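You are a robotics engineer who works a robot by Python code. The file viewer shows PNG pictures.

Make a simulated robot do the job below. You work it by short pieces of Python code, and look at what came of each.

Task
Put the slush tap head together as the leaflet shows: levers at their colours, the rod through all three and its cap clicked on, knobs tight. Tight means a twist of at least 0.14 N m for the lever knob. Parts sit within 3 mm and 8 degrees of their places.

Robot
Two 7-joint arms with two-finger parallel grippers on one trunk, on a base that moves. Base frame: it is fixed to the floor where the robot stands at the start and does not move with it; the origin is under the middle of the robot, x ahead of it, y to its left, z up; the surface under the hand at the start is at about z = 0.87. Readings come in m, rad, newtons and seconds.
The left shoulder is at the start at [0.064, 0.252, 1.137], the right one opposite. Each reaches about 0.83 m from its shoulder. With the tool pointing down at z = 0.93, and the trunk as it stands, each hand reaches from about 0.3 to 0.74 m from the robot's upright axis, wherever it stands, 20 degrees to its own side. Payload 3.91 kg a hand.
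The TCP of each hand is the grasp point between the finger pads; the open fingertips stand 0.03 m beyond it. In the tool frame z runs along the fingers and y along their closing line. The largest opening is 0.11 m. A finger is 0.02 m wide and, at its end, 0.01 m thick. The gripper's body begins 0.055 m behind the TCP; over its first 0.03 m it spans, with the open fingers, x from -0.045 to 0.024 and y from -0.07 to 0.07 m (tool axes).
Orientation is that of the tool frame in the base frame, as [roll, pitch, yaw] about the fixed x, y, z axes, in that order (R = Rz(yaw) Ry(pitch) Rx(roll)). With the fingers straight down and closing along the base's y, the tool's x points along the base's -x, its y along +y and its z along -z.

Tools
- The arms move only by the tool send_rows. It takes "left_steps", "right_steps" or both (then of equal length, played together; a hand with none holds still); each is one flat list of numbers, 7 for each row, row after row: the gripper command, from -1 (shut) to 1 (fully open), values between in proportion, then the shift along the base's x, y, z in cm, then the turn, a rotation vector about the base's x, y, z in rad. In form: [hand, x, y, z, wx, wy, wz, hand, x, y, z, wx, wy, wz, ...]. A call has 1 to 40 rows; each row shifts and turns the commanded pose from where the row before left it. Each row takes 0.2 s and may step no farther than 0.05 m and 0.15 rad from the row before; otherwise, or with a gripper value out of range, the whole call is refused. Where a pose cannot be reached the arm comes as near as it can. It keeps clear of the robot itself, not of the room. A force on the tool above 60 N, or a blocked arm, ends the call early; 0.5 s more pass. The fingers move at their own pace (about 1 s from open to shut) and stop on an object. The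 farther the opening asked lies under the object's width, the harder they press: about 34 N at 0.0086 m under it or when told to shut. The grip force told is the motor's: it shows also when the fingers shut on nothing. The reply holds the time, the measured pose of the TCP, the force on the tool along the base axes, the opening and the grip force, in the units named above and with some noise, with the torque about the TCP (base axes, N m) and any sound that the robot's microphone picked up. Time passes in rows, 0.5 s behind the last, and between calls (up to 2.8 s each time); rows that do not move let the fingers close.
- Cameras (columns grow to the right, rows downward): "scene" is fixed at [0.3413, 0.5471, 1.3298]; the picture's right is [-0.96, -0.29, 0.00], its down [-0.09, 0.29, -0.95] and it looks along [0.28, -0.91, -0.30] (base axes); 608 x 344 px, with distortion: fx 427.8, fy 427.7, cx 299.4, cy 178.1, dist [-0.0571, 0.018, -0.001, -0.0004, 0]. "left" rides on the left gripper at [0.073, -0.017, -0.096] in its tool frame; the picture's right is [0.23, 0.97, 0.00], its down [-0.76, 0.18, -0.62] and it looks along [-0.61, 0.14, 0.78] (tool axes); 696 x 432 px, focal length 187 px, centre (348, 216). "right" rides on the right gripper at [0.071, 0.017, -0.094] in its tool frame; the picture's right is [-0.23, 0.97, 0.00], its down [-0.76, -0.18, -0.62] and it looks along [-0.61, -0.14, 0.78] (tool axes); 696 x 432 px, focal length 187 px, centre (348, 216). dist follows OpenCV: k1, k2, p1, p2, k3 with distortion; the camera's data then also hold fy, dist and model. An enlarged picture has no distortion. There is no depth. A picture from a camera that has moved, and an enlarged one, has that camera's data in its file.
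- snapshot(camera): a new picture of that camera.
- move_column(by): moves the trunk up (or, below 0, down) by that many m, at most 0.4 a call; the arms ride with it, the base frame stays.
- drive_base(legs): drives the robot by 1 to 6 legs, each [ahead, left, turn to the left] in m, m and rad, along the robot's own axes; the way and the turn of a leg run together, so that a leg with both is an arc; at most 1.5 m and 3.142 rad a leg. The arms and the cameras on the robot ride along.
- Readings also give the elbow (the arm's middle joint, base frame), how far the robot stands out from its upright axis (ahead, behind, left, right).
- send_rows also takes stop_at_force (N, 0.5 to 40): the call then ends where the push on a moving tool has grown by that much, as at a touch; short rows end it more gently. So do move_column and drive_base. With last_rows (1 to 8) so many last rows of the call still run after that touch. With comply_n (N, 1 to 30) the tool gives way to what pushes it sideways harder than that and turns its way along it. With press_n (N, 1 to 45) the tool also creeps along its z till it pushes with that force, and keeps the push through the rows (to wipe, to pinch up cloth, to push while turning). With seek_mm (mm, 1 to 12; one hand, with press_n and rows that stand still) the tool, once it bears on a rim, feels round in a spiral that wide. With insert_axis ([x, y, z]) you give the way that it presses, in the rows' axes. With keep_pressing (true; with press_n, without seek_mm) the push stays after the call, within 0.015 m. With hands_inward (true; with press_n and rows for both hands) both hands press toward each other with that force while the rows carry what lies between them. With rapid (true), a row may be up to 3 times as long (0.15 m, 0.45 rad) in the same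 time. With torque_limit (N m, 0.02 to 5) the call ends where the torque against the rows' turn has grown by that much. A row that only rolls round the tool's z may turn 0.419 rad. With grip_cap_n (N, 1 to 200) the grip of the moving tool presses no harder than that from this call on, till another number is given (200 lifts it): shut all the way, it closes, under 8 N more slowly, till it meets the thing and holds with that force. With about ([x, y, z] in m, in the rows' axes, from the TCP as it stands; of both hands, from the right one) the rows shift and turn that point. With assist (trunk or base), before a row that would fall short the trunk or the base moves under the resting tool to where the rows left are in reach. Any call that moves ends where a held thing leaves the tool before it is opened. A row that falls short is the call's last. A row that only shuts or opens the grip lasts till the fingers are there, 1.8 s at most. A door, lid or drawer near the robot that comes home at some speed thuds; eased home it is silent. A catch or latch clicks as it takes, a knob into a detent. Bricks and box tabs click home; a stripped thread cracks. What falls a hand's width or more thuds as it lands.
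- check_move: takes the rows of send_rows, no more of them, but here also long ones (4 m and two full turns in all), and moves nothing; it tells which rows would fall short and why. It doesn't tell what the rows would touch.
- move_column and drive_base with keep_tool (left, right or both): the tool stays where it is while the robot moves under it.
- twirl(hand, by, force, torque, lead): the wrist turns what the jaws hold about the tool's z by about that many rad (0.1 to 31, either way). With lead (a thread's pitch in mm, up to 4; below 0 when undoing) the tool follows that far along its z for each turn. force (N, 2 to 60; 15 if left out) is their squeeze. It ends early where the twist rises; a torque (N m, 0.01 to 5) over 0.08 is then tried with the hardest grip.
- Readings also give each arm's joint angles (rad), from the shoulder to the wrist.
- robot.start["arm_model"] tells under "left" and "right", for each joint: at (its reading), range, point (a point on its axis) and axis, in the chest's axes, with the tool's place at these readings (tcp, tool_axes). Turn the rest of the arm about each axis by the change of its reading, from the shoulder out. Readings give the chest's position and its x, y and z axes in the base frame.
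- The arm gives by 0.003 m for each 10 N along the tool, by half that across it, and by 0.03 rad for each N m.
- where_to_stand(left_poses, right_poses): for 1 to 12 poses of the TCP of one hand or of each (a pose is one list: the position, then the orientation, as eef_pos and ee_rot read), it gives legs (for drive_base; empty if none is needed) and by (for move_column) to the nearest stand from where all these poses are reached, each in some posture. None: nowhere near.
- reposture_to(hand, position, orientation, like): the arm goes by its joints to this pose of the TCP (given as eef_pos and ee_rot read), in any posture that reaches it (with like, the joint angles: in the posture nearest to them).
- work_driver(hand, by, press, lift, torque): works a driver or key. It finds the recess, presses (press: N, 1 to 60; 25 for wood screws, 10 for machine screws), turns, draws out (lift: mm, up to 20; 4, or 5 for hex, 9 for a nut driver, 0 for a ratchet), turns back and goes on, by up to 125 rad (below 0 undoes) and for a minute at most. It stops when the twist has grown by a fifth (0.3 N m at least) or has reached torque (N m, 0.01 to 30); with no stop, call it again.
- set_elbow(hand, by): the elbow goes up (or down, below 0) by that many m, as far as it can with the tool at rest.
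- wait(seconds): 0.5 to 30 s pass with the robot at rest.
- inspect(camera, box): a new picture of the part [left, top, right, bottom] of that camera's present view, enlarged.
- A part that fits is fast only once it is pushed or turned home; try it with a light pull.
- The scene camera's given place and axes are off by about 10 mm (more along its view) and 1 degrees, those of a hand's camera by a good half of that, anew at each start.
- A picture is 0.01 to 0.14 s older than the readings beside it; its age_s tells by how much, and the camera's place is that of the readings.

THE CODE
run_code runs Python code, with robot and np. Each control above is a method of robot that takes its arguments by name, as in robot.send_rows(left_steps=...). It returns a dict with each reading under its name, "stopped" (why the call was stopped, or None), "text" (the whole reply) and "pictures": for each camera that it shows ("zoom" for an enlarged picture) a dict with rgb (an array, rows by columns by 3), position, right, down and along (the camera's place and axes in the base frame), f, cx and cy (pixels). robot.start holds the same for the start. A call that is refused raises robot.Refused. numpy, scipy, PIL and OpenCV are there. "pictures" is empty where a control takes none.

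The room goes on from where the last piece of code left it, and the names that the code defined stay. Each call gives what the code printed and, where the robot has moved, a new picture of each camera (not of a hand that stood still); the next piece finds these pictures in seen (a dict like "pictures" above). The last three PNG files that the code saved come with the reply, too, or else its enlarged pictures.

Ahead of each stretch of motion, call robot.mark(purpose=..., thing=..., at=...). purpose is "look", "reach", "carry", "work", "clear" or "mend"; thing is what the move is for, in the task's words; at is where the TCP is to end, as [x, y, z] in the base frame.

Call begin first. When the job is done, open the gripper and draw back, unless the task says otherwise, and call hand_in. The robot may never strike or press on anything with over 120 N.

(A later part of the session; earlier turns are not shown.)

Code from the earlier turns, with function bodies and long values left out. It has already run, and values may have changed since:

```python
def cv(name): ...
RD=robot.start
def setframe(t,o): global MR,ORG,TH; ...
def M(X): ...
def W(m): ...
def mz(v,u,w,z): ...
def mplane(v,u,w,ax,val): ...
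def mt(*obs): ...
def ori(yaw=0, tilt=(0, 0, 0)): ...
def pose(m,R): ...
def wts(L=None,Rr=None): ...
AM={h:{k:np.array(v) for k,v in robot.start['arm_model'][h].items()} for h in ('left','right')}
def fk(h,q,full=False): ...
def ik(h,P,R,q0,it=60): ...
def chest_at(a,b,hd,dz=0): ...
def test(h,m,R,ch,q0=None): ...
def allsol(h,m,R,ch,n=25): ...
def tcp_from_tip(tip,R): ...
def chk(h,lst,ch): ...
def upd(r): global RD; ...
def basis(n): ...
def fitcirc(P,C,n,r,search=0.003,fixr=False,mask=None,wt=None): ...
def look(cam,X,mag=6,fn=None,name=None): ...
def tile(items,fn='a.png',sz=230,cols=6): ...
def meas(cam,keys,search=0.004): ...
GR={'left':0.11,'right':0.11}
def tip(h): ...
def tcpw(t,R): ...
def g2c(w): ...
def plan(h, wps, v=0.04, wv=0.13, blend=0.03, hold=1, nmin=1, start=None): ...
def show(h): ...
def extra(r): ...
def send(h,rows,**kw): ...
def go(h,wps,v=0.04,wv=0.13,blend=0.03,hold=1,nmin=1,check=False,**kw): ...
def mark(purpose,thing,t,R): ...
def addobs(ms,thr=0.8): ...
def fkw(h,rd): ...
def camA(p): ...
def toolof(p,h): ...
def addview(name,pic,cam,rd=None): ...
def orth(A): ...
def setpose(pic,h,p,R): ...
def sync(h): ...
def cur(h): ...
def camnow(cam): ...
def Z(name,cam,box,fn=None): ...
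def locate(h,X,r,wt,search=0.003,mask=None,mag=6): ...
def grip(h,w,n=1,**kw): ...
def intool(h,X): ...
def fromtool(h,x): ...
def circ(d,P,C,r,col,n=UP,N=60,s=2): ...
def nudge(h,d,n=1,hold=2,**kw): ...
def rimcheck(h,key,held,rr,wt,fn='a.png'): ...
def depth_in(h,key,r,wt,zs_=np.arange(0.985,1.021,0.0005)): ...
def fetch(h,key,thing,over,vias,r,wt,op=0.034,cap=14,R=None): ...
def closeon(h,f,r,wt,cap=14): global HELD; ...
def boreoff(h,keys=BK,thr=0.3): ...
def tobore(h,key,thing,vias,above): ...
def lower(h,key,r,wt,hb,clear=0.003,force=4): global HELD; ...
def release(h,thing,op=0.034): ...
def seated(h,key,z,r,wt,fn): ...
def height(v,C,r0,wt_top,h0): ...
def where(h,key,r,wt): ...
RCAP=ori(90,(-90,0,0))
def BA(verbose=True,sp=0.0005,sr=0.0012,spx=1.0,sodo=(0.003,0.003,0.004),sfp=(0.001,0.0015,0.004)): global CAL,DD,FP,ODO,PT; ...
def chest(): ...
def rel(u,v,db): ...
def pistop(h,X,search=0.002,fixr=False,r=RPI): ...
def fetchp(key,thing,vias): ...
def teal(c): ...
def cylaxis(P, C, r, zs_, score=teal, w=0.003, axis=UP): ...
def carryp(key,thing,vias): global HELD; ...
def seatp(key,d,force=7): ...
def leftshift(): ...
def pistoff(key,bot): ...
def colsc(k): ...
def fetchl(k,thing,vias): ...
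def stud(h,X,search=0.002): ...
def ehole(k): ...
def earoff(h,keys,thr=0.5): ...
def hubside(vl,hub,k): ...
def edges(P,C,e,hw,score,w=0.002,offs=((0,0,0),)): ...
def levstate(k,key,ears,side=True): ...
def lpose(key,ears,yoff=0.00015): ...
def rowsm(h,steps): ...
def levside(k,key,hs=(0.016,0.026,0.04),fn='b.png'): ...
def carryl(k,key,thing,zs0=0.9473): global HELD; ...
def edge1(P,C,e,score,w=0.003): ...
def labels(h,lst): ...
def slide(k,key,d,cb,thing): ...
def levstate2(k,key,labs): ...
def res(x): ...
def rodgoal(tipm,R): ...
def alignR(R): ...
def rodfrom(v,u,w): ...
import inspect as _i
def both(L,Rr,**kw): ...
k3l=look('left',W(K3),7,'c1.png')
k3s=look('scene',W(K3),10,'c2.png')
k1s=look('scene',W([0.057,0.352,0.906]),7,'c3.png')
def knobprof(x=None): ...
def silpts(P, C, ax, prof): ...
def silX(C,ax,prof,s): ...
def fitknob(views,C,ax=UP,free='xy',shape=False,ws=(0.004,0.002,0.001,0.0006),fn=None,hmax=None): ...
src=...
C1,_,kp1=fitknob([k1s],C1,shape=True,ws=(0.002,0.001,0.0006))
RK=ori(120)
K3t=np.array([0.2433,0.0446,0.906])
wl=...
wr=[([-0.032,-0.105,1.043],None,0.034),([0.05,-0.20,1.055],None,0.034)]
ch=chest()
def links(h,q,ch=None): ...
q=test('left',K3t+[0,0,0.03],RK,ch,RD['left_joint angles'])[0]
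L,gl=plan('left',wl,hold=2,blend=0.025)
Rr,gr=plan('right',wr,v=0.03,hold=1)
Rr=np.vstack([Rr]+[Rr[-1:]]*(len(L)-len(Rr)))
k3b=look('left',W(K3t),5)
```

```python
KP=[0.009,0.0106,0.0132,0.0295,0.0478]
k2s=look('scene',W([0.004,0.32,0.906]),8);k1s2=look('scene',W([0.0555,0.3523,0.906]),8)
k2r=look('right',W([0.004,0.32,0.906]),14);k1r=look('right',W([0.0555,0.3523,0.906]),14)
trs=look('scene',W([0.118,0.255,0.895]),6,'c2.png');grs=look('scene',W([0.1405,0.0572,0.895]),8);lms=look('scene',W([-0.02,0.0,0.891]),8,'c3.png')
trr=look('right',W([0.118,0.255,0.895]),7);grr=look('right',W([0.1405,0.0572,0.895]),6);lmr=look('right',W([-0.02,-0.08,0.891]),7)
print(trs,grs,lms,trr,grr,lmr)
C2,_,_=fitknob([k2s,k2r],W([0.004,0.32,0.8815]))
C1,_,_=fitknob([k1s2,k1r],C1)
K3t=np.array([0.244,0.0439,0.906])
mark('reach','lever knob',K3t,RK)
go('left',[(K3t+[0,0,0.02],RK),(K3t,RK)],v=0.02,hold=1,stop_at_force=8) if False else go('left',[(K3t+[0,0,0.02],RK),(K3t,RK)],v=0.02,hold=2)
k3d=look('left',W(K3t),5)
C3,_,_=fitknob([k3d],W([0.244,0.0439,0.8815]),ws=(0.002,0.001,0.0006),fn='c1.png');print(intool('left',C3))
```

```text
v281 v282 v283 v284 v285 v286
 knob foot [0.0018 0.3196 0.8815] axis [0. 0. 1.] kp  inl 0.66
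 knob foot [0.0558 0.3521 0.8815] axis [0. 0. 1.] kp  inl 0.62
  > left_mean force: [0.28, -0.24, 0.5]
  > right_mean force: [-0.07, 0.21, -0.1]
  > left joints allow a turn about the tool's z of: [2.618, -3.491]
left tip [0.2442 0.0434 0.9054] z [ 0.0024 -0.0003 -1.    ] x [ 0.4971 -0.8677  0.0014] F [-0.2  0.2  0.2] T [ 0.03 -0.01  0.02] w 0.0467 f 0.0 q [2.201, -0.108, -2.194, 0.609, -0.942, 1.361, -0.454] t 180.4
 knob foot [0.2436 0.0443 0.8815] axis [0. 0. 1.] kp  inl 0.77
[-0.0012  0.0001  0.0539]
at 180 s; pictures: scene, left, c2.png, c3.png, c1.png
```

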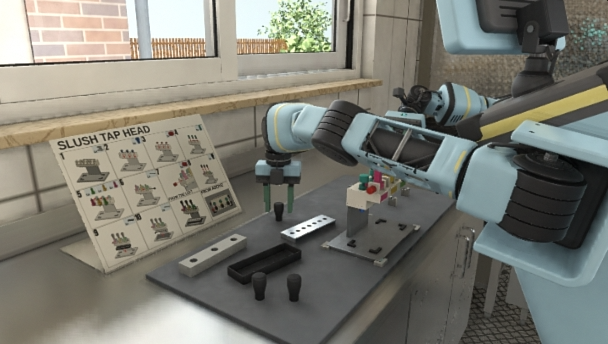

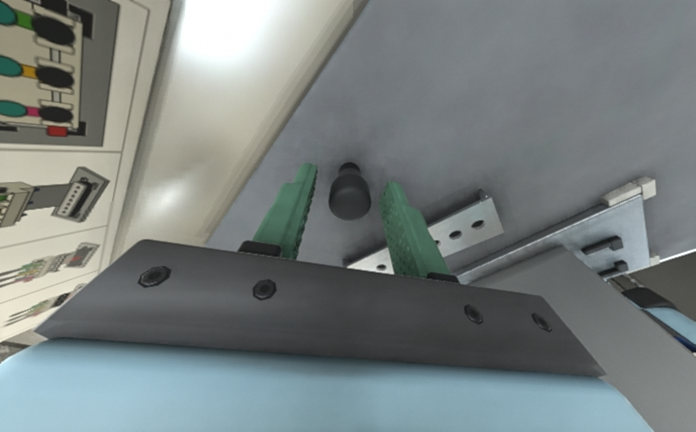

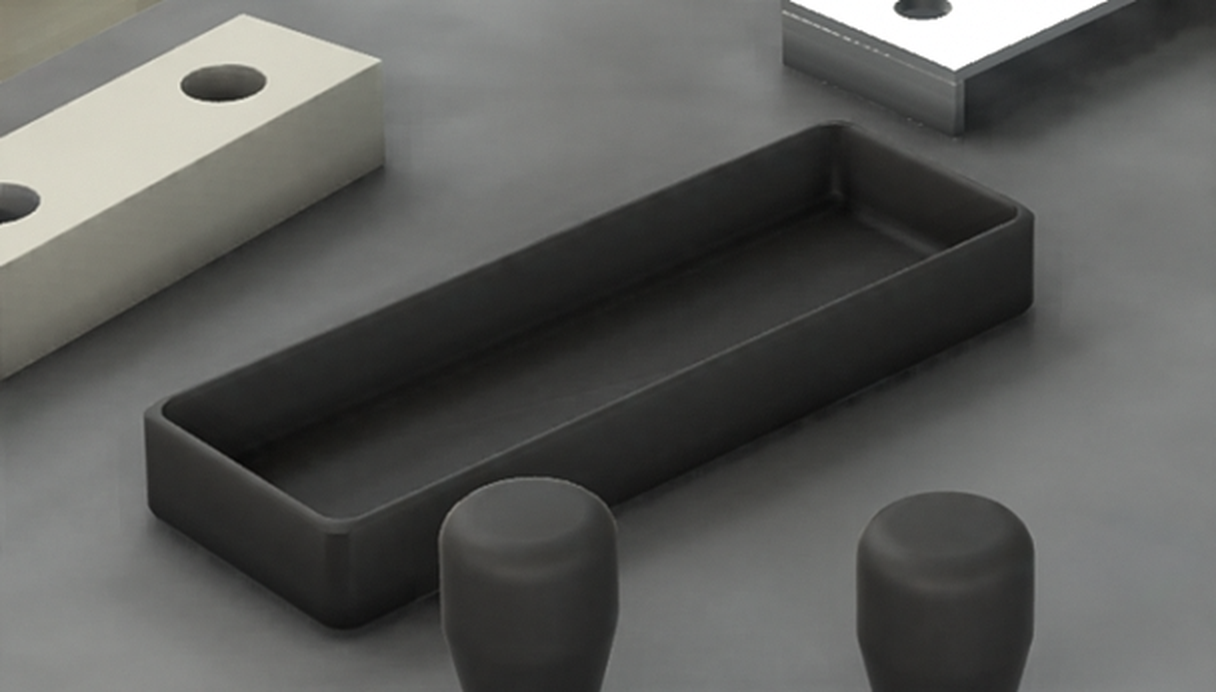

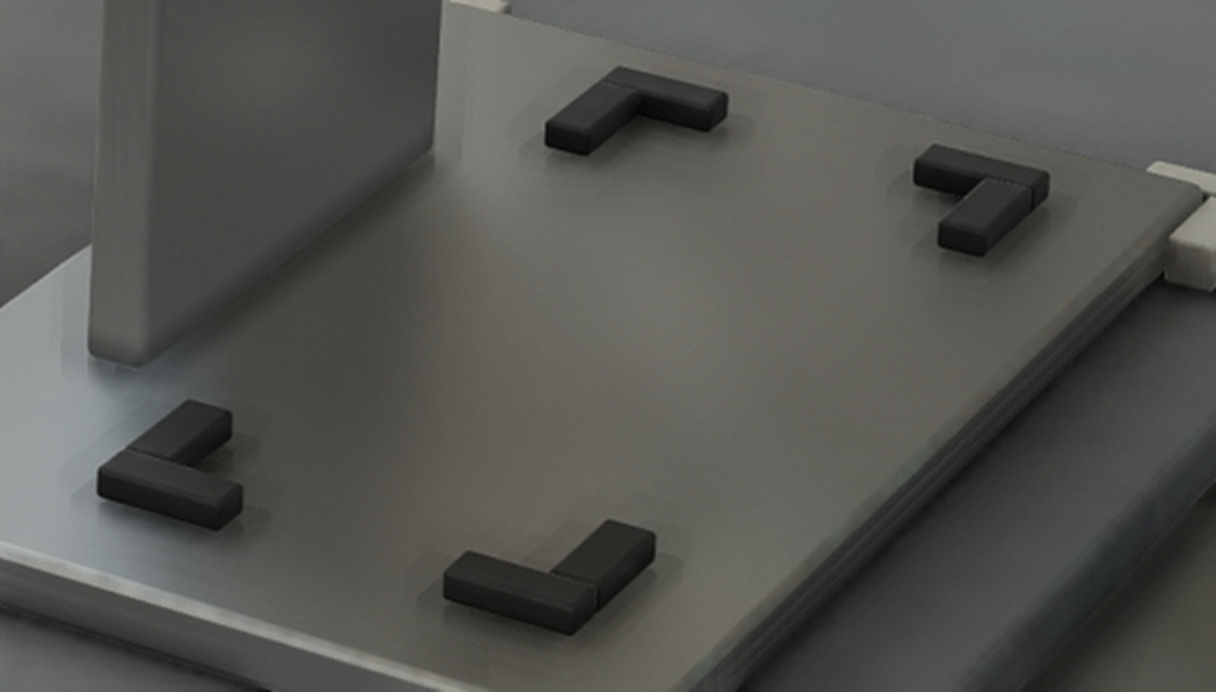

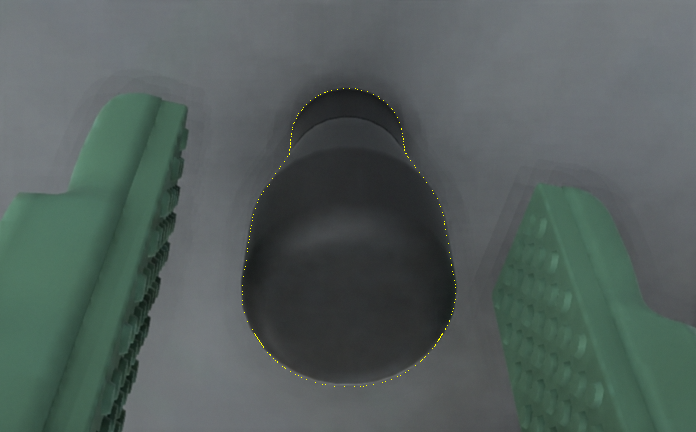

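```python
GR['left']=0.036
rows=rowsm('left',[(-0.45,0.8,0)]);GR['left']=0.0
rows+=[[-1,0,0,0,0,0,0]]
r=send('left',rows)
k3e=look('left',W(K3t),5)
C3,_,_=fitknob([k3e],W([0.244,0.0439,0.8818]),ws=(0.002,0.001,0.0006),fn='c1.png');KF=intool('left',C3);print(KF)
# studs from the right camera
for k,b in (('G',-0.0532),('Y',0.0018),('P',0.0568)):
    pass
sg=look('right',W([-0.032,-0.0532,1.083]),12,'c2.png');print(sg)
```

```text
> left joints allow a turn about the tool's z of: [2.618, -3.491]
left tip [0.2437 0.0432 0.9048] z [ 0.0027 -0.0005 -1.    ] x [ 0.4972 -0.8677  0.0018] F [ 0.9 -0.7  0. ] T [ 0.01 -0.02  0.01] w 0.0252 f 33.9 q [2.206, -0.103, -2.194, 0.621, -0.944, 1.356, -0.45] t 181.4
 knob foot [0.2436 0.0432 0.8818] axis [0. 0. 1.] kp  inl 0.71
[-0.0001  0.0002  0.053 ]
v289
at 181 s; pictures: scene, left, c1.png, c2.png
```

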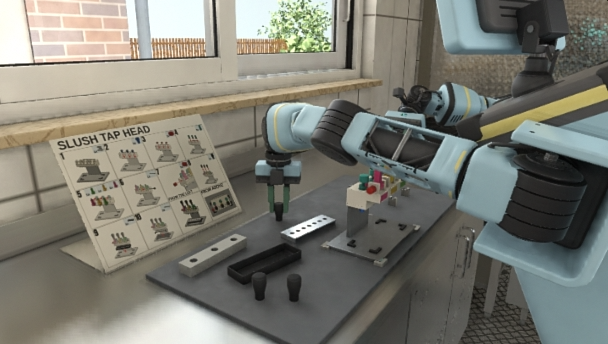

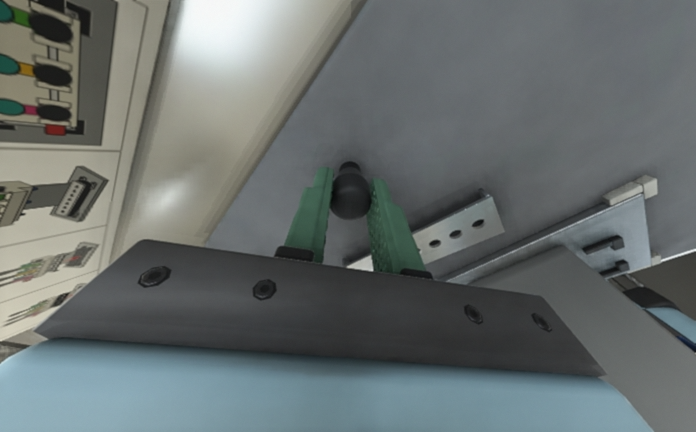

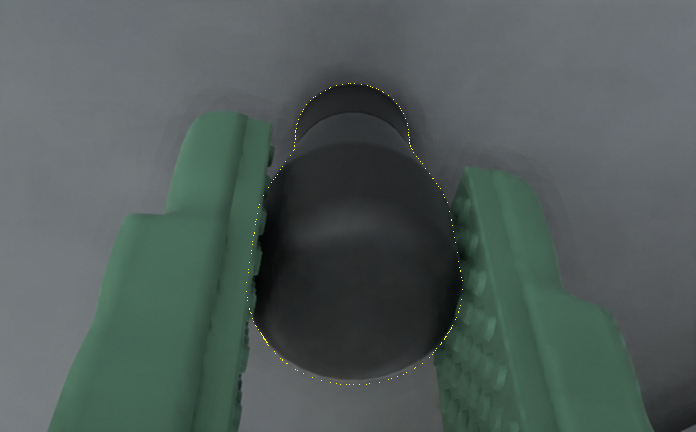

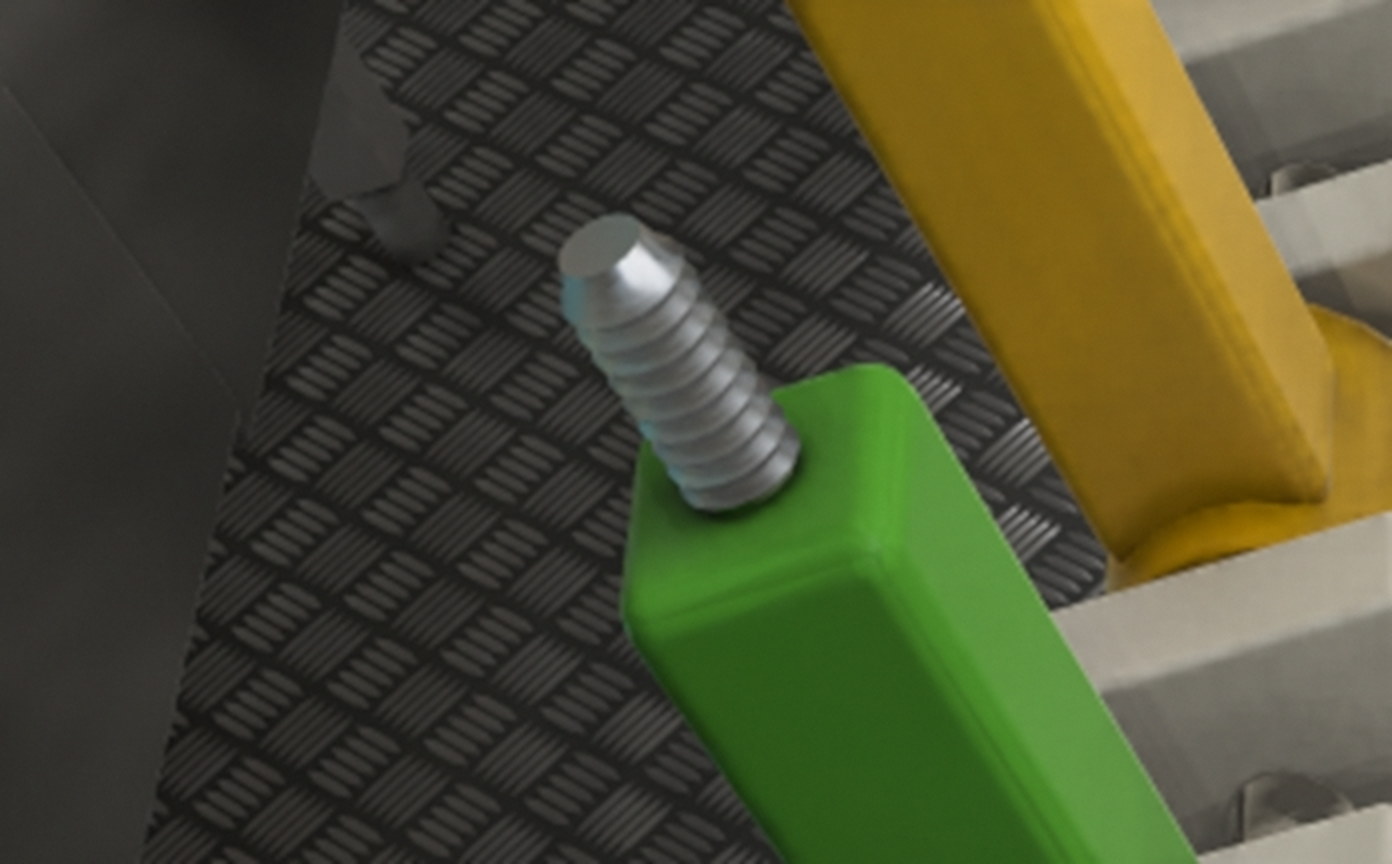

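```python
print(mplane(sg,602,245,1,-0.0532),mplane(sg,742,472,1,-0.0532))
SG=mplane(sg,602,245,1,-0.0532)
RS=ori(180)
tg=np.array([SG[0],-0.0532,1.088+0.023+0.02])
wl=[(K3t+[-0.003,0,0.07],RK),([0.15,0.01,1.09],ori(145)),([0.04,-0.04,1.155],ori(175)),(tg+[0,0,0.02],RS),(tg,RS)]
c=go('left',wl,check=True)
mark('carry','lever knob',tg,RS)
go('left',wl,hold=2,blend=0.02)
def knobview(S,fn=True):
    X=W(S);foot=fromtool('left',KF)
    a=look('left',(X+foot)/2,6,'c1.png' if fn else None);b=look('right',(X+foot)/2,7,'c2.png' if fn else None);c=look('scene',(X+foot)/2,9,'c3.png' if fn else None)
    print(a,b,c,'foot',M(foot));return a,b,c
ka,kb,kc=knobview(SG)
```

```text
[-0.0309 -0.0532  1.0908] [-0.0312 -0.0532  1.081 ]
15 rows; every row is in reach
  > left_mean force: [0.33, 0.1, -0.48]
  > right_mean force: [-0.05, -0.05, -0.06]
  > left joints allow a turn about the tool's z of: [4.712, -1.745]
left tip [-0.0319 -0.0509  1.1323] z [-0.0007 -0.0067 -1.    ] x [ 1.      0.0005 -0.0007] F [-0.1 -0.2  0.1] T [ 0.05  0.   -0.03] w 0.0252 f 33.7 q [2.688, 0.089, -1.628, 1.599, -0.925, 1.557, 1.487] t 184.7
v290 v291 v292 foot [-0.032  -0.0512  1.1093]
at 185 s; pictures: scene, left, c1.png, c2.png, c3.png
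```

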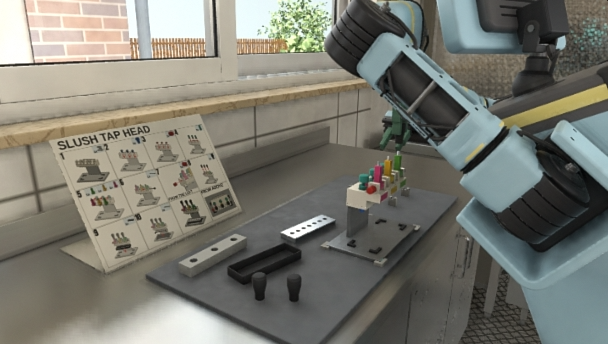

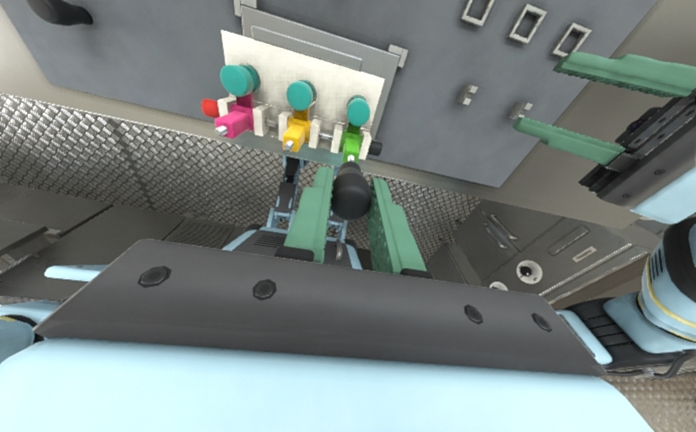

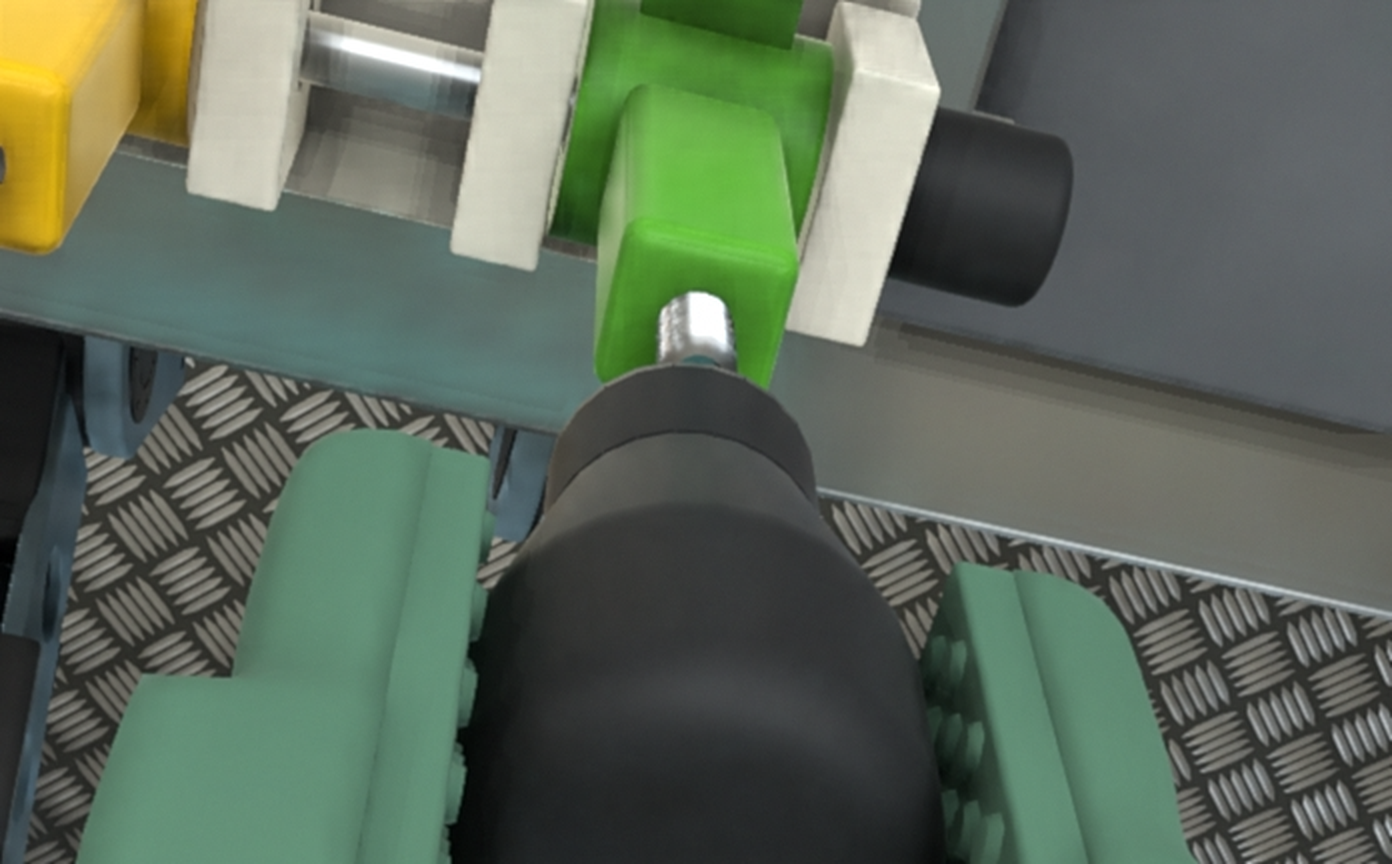

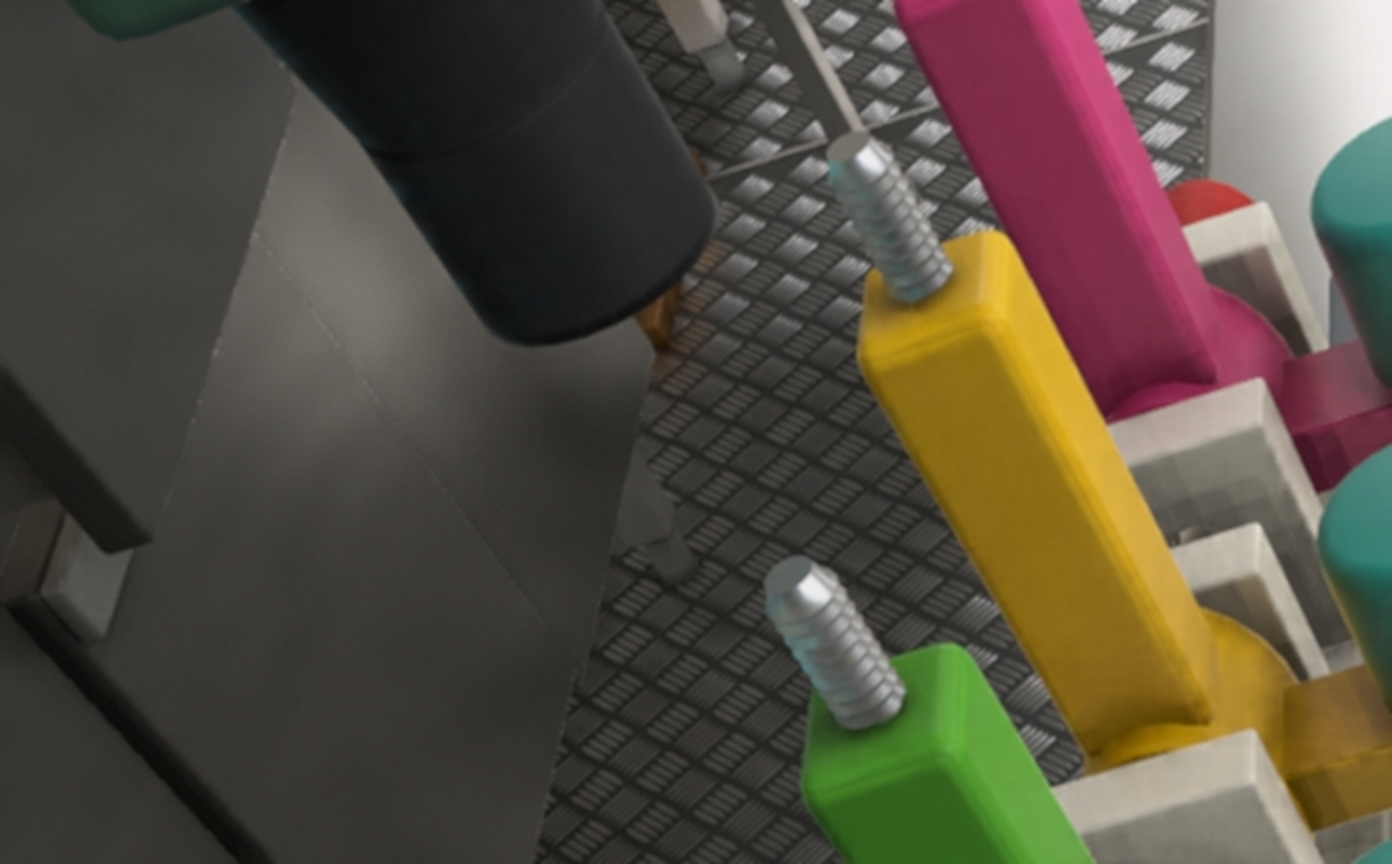

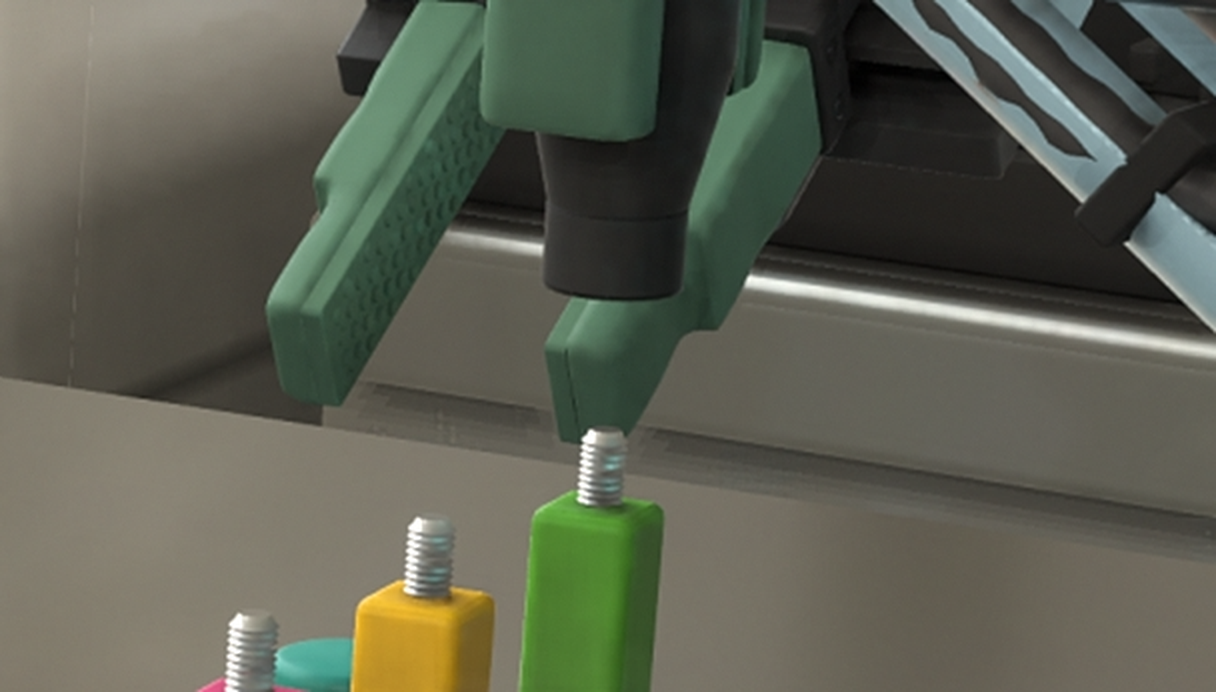

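```python
S,e=mt((kb,792,580),(kc,604,430));print('stud top',S,e)
print('stud base',mt((kb,873,702),(kc,600,499),(ka,697,327)))
print('left cam: stud base b at a=-0.0312',mplane(ka,697,327,0,-0.0312))
Cf,axf,_=fitknob([ka,kb,kc],fromtool('left',KF),free='xyz',hmax=1.9,ws=(0.002,0.001,0.0006),fn='c1.png');print(intool('left',Cf))
Cf2,axf,_=fitknob([kb,kc],fromtool('left',KF),free='xyz',hmax=1.9,ws=(0.002,0.001,0.0006))
for v in (ka,kb,kc): fitknob([v],fromtool('left',KF),hmax=1.5,ws=(0.002,0.001,0.0006))
r=robot.wait(0.5) if False else None
```

```text
stud top [-0.0327 -0.0512  1.0894] [0.7, 0.7]
stud base (array([-0.0321, -0.0525,  1.0802]), [0.9, 1.0, 0.4])
left cam: stud base b at a=-0.0312 [-0.0312 -0.0526  1.0816]
 knob foot [-0.0325 -0.0513  1.1086] axis [0. 0. 1.] kp  inl 0.67
[-0.0006  0.0003  0.0537]
 knob foot [-0.0334 -0.0494  1.1091] axis [0. 0. 1.] kp  inl 0.66
 knob foot [-0.0322 -0.0512  1.1093] axis [0. 0. 1.] kp  inl 0.74
 knob foot [-0.032  -0.0487  1.1093] axis [0. 0. 1.] kp  inl 0.81
 knob foot [-0.0337 -0.0487  1.1093] axis [0. 0. 1.] kp  inl 0.77
at 185 s; pictures: c1.png
```

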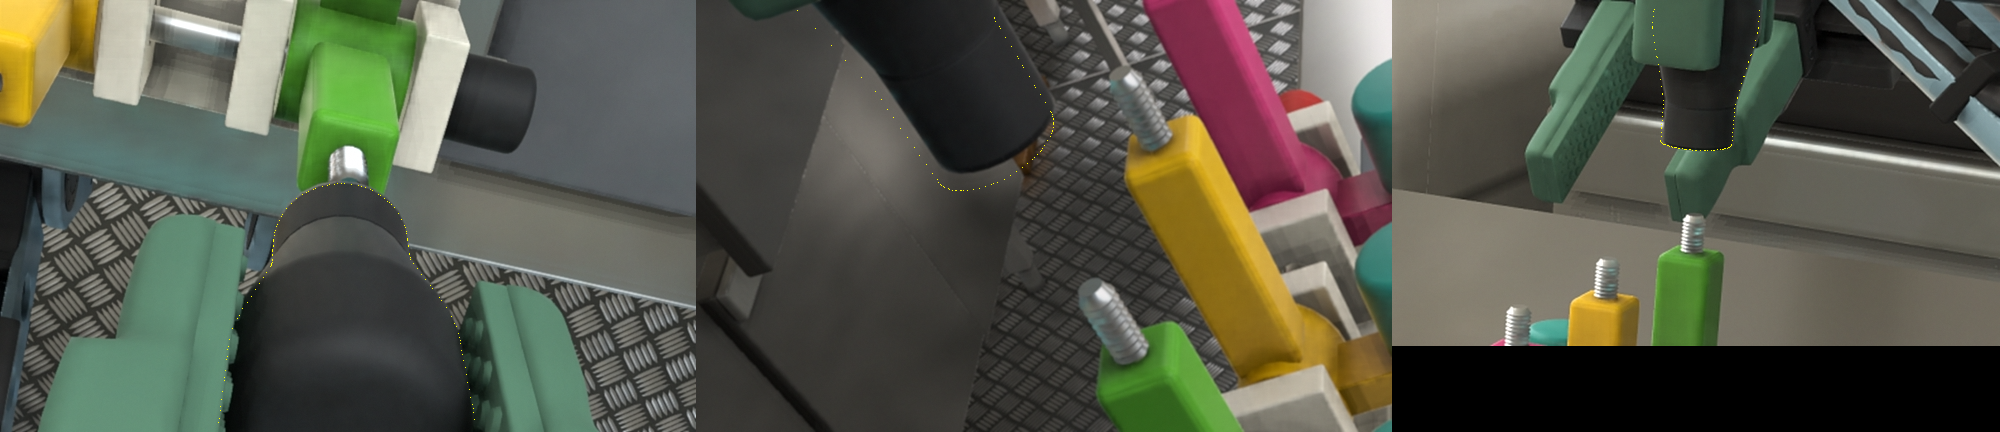

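```python
def onb(v,C,b):
    o=M(cv(v)['position']);d=M(C)-o;return o+d*(b-o[1])/d[1]
def rel(ka,kb,kc,pa,pb,pc,za=1.0802):
    foot=fromtool('left',KF)
    Fa=M(fitknob([ka],foot,hmax=1.5,ws=(0.002,0.001,0.0006))[0]);Sa=mz(ka,*pa,za)
    print('left: foot',Fa,'stud',Sa,'d mm',np.round((Sa-Fa)*1000,1))
    for nm,v,p in (('right',kb,pb),('scene',kc,pc)):
        if v is None or p is None: continue
        F=onb(v,fitknob([v],foot,hmax=1.5,ws=(0.003,0.002,0.001,0.0006))[0],Fa[1]);S=mplane(v,*p,1,Sa[1])
        print(nm,'foot',F,'stud',S,'d mm',np.round((S-F)*1000,1))
rel(ka,kb,kc,(697,327),(792,580),(604,430))
```

```text
knob foot [-0.0322 -0.0512  1.1093] axis [0. 0. 1.] kp  inl 0.74
left: foot [-0.0322 -0.0512  1.1093] stud [-0.0317 -0.0528  1.0802] d mm [  0.4  -1.6 -29.1]
 knob foot [-0.032  -0.0487  1.1093] axis [0. 0. 1.] kp  inl 0.79
right foot [-0.0309 -0.0512  1.1103] stud [-0.0312 -0.0528  1.0902] d mm [ -0.3  -1.6 -20.1]
 knob foot [-0.0338 -0.0487  1.1093] axis [0. 0. 1.] kp  inl 0.75
scene foot [-0.0328 -0.0512  1.1087] stud [-0.0329 -0.0528  1.0891] d mm [ -0.   -1.6 -19.6]
at 185 s; pictures: none, as the robot has not moved
```

```python
mark('carry','lever knob',[-0.032,-0.0528,1.107],RS)
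r=send('left',rowsm('left',[(0,-0.8,-5),(0,-0.7,-6),(0,0,-4),(0,0,-3)]+[(0,0,-1.5)]*9+[(0,0,0)]*2),stop_at_force=3)
print(r['stopped']);print('foot',M(fromtool('left',KF)))
ka,kb,kc=knobview([-0.032,-0.0528,1.0895])
```

```text
> left joints allow a turn about the tool's z of: [4.712, -1.745]
  > stopped in row 11 (left hand): the force on the tool changed by as much as was asked; the commanded pose now lies on the row's line, as far along as the tool got
left tip [-0.0306 -0.0534  1.1059] z [-0.0003 -0.0051 -1.    ] x [ 1.     -0.0001 -0.0003] F [-0.2  0.3 -0.3] T [ 0.03 -0.03 -0.02] w 0.0252 f 33.8 q [2.655, 0.087, -1.655, 1.642, -0.96, 1.506, 1.508] t 187.5
stopped in row 11 (left hand): the force on the tool changed by as much as was asked; the commanded pose now lies on the row's line, as far along as the tool got
foot [-0.0307 -0.0537  1.0829]
v293 v294 v295 foot [-0.0307 -0.0537  1.0829]
at 188 s; pictures: scene, left, c1.png, c2.png, c3.png
```

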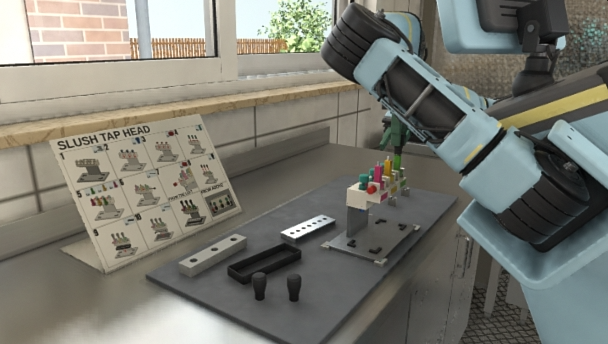

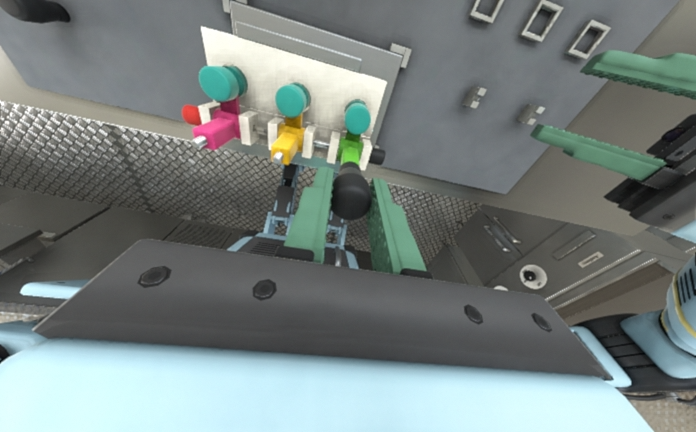

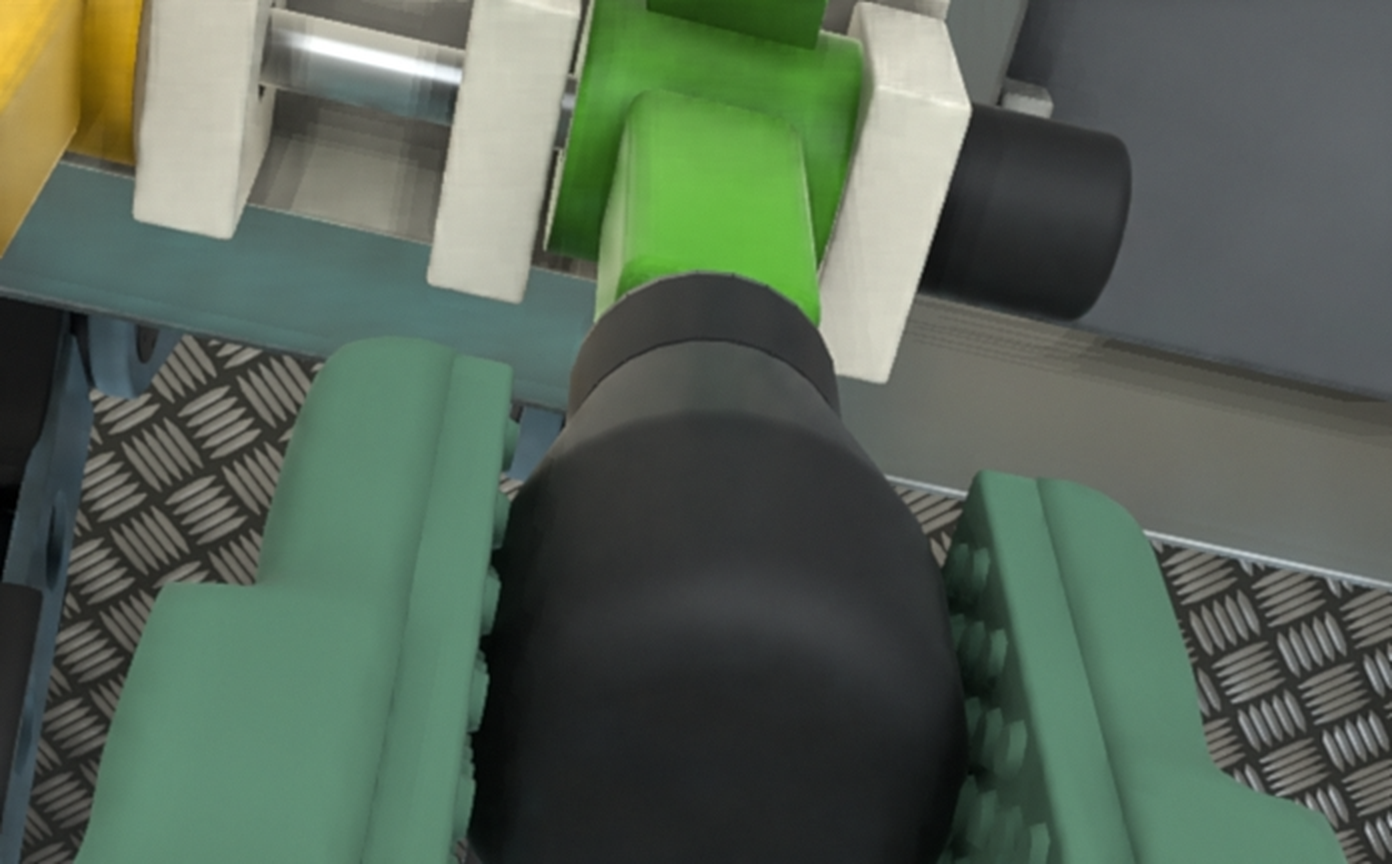

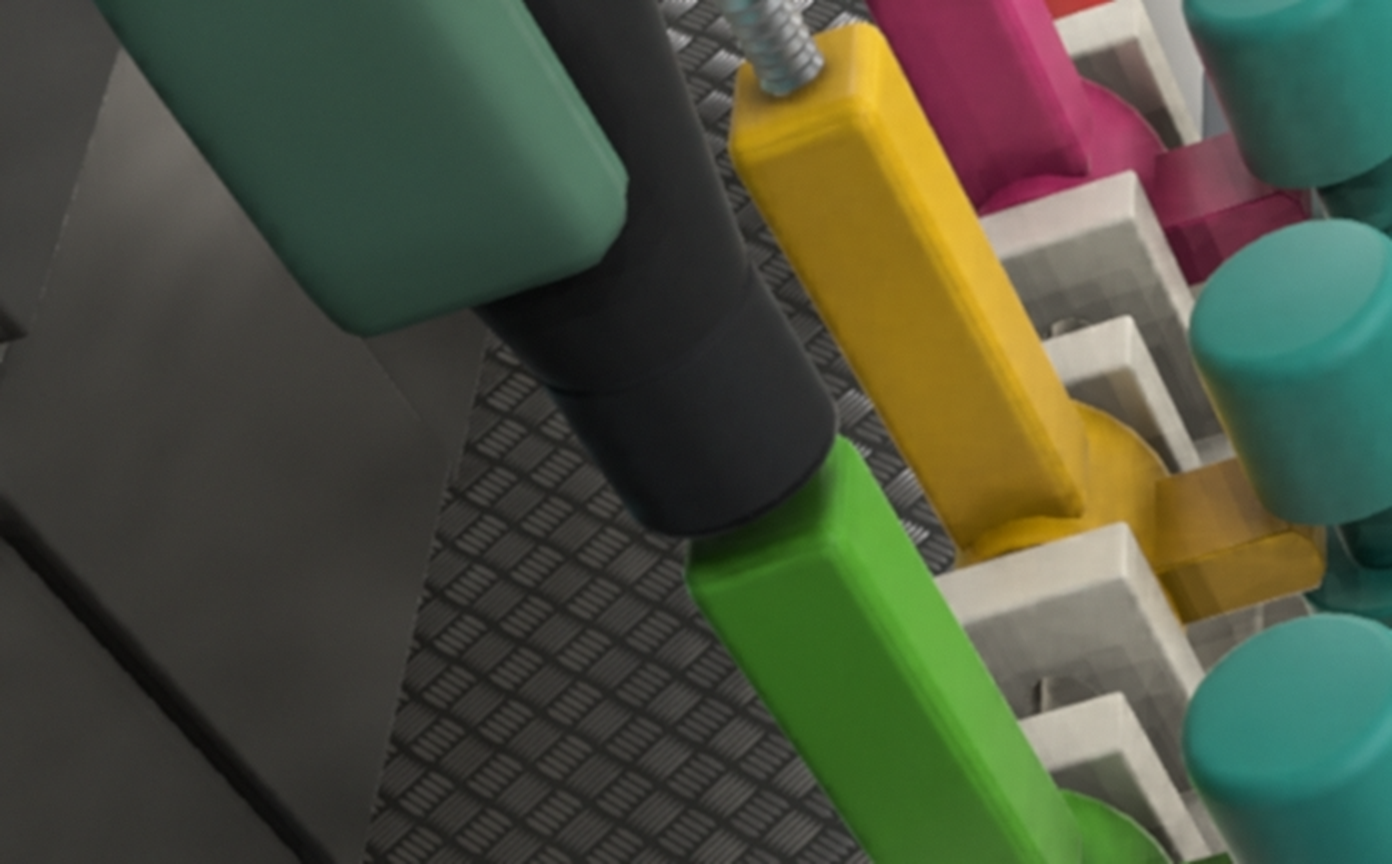

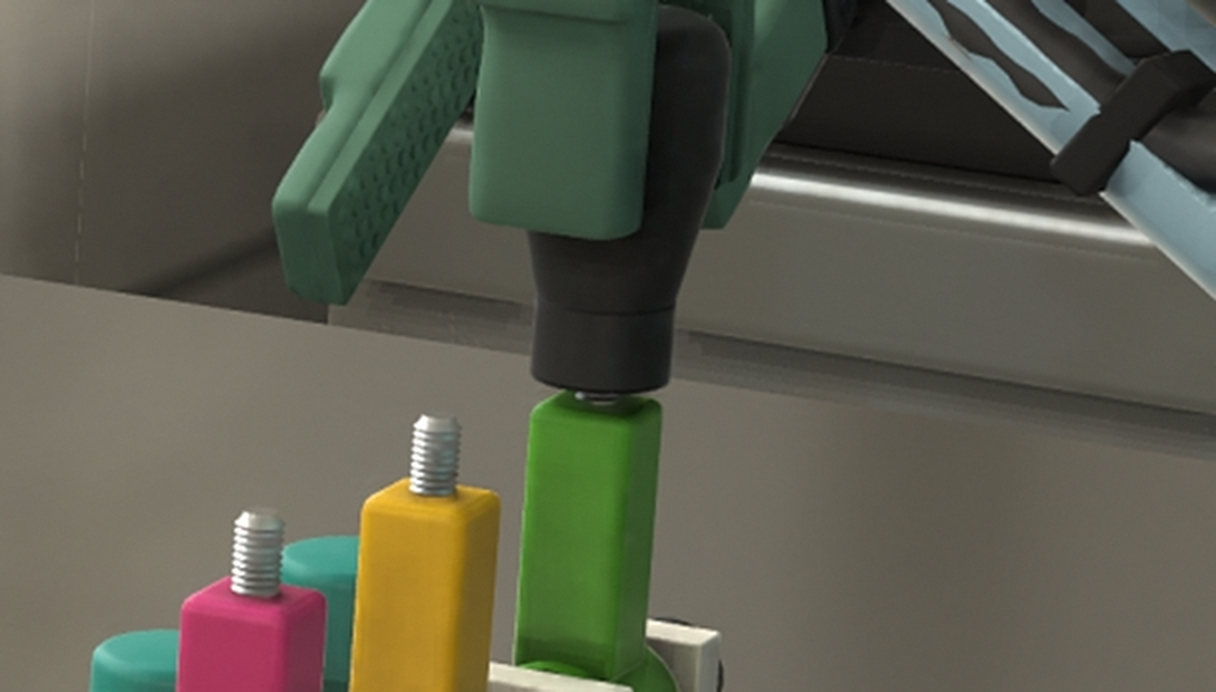

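```python
mark('work','lever knob',tip('left')+[0,0,-0.003],RS)
r=upd(robot.twirl(hand='left',by=22,force=15,torque=0.19,lead=1.25));extra(r);show('left');print(r['stopped'])
ka,kb,kc=knobview([-0.032,-0.0528,1.0895])
```

```text
> left_mean force: [0.15, -0.01, 0.11]
  > right_mean force: [-0.02, -0.15, 0.35]
  > fingers rolled: 18.884
  > strokes: 8
left tip [-0.0306 -0.0531  1.1031] z [ 0.0005 -0.0145 -0.9999] x [-0.6883 -0.7253  0.0102] F [ 0.3 -0.7  0. ] T [-0.02  0.03  0.  ] w 0.0405 f 0.1 q [2.229, 0.03, -1.196, 1.653, -1.337, 1.913, -0.63] t 252.3
the twist at the wrist rose to the torque asked for
v296 v297 v298 foot [-0.0307 -0.0533  1.0801]
at 252 s; pictures: scene, left, c1.png, c2.png, c3.png
```

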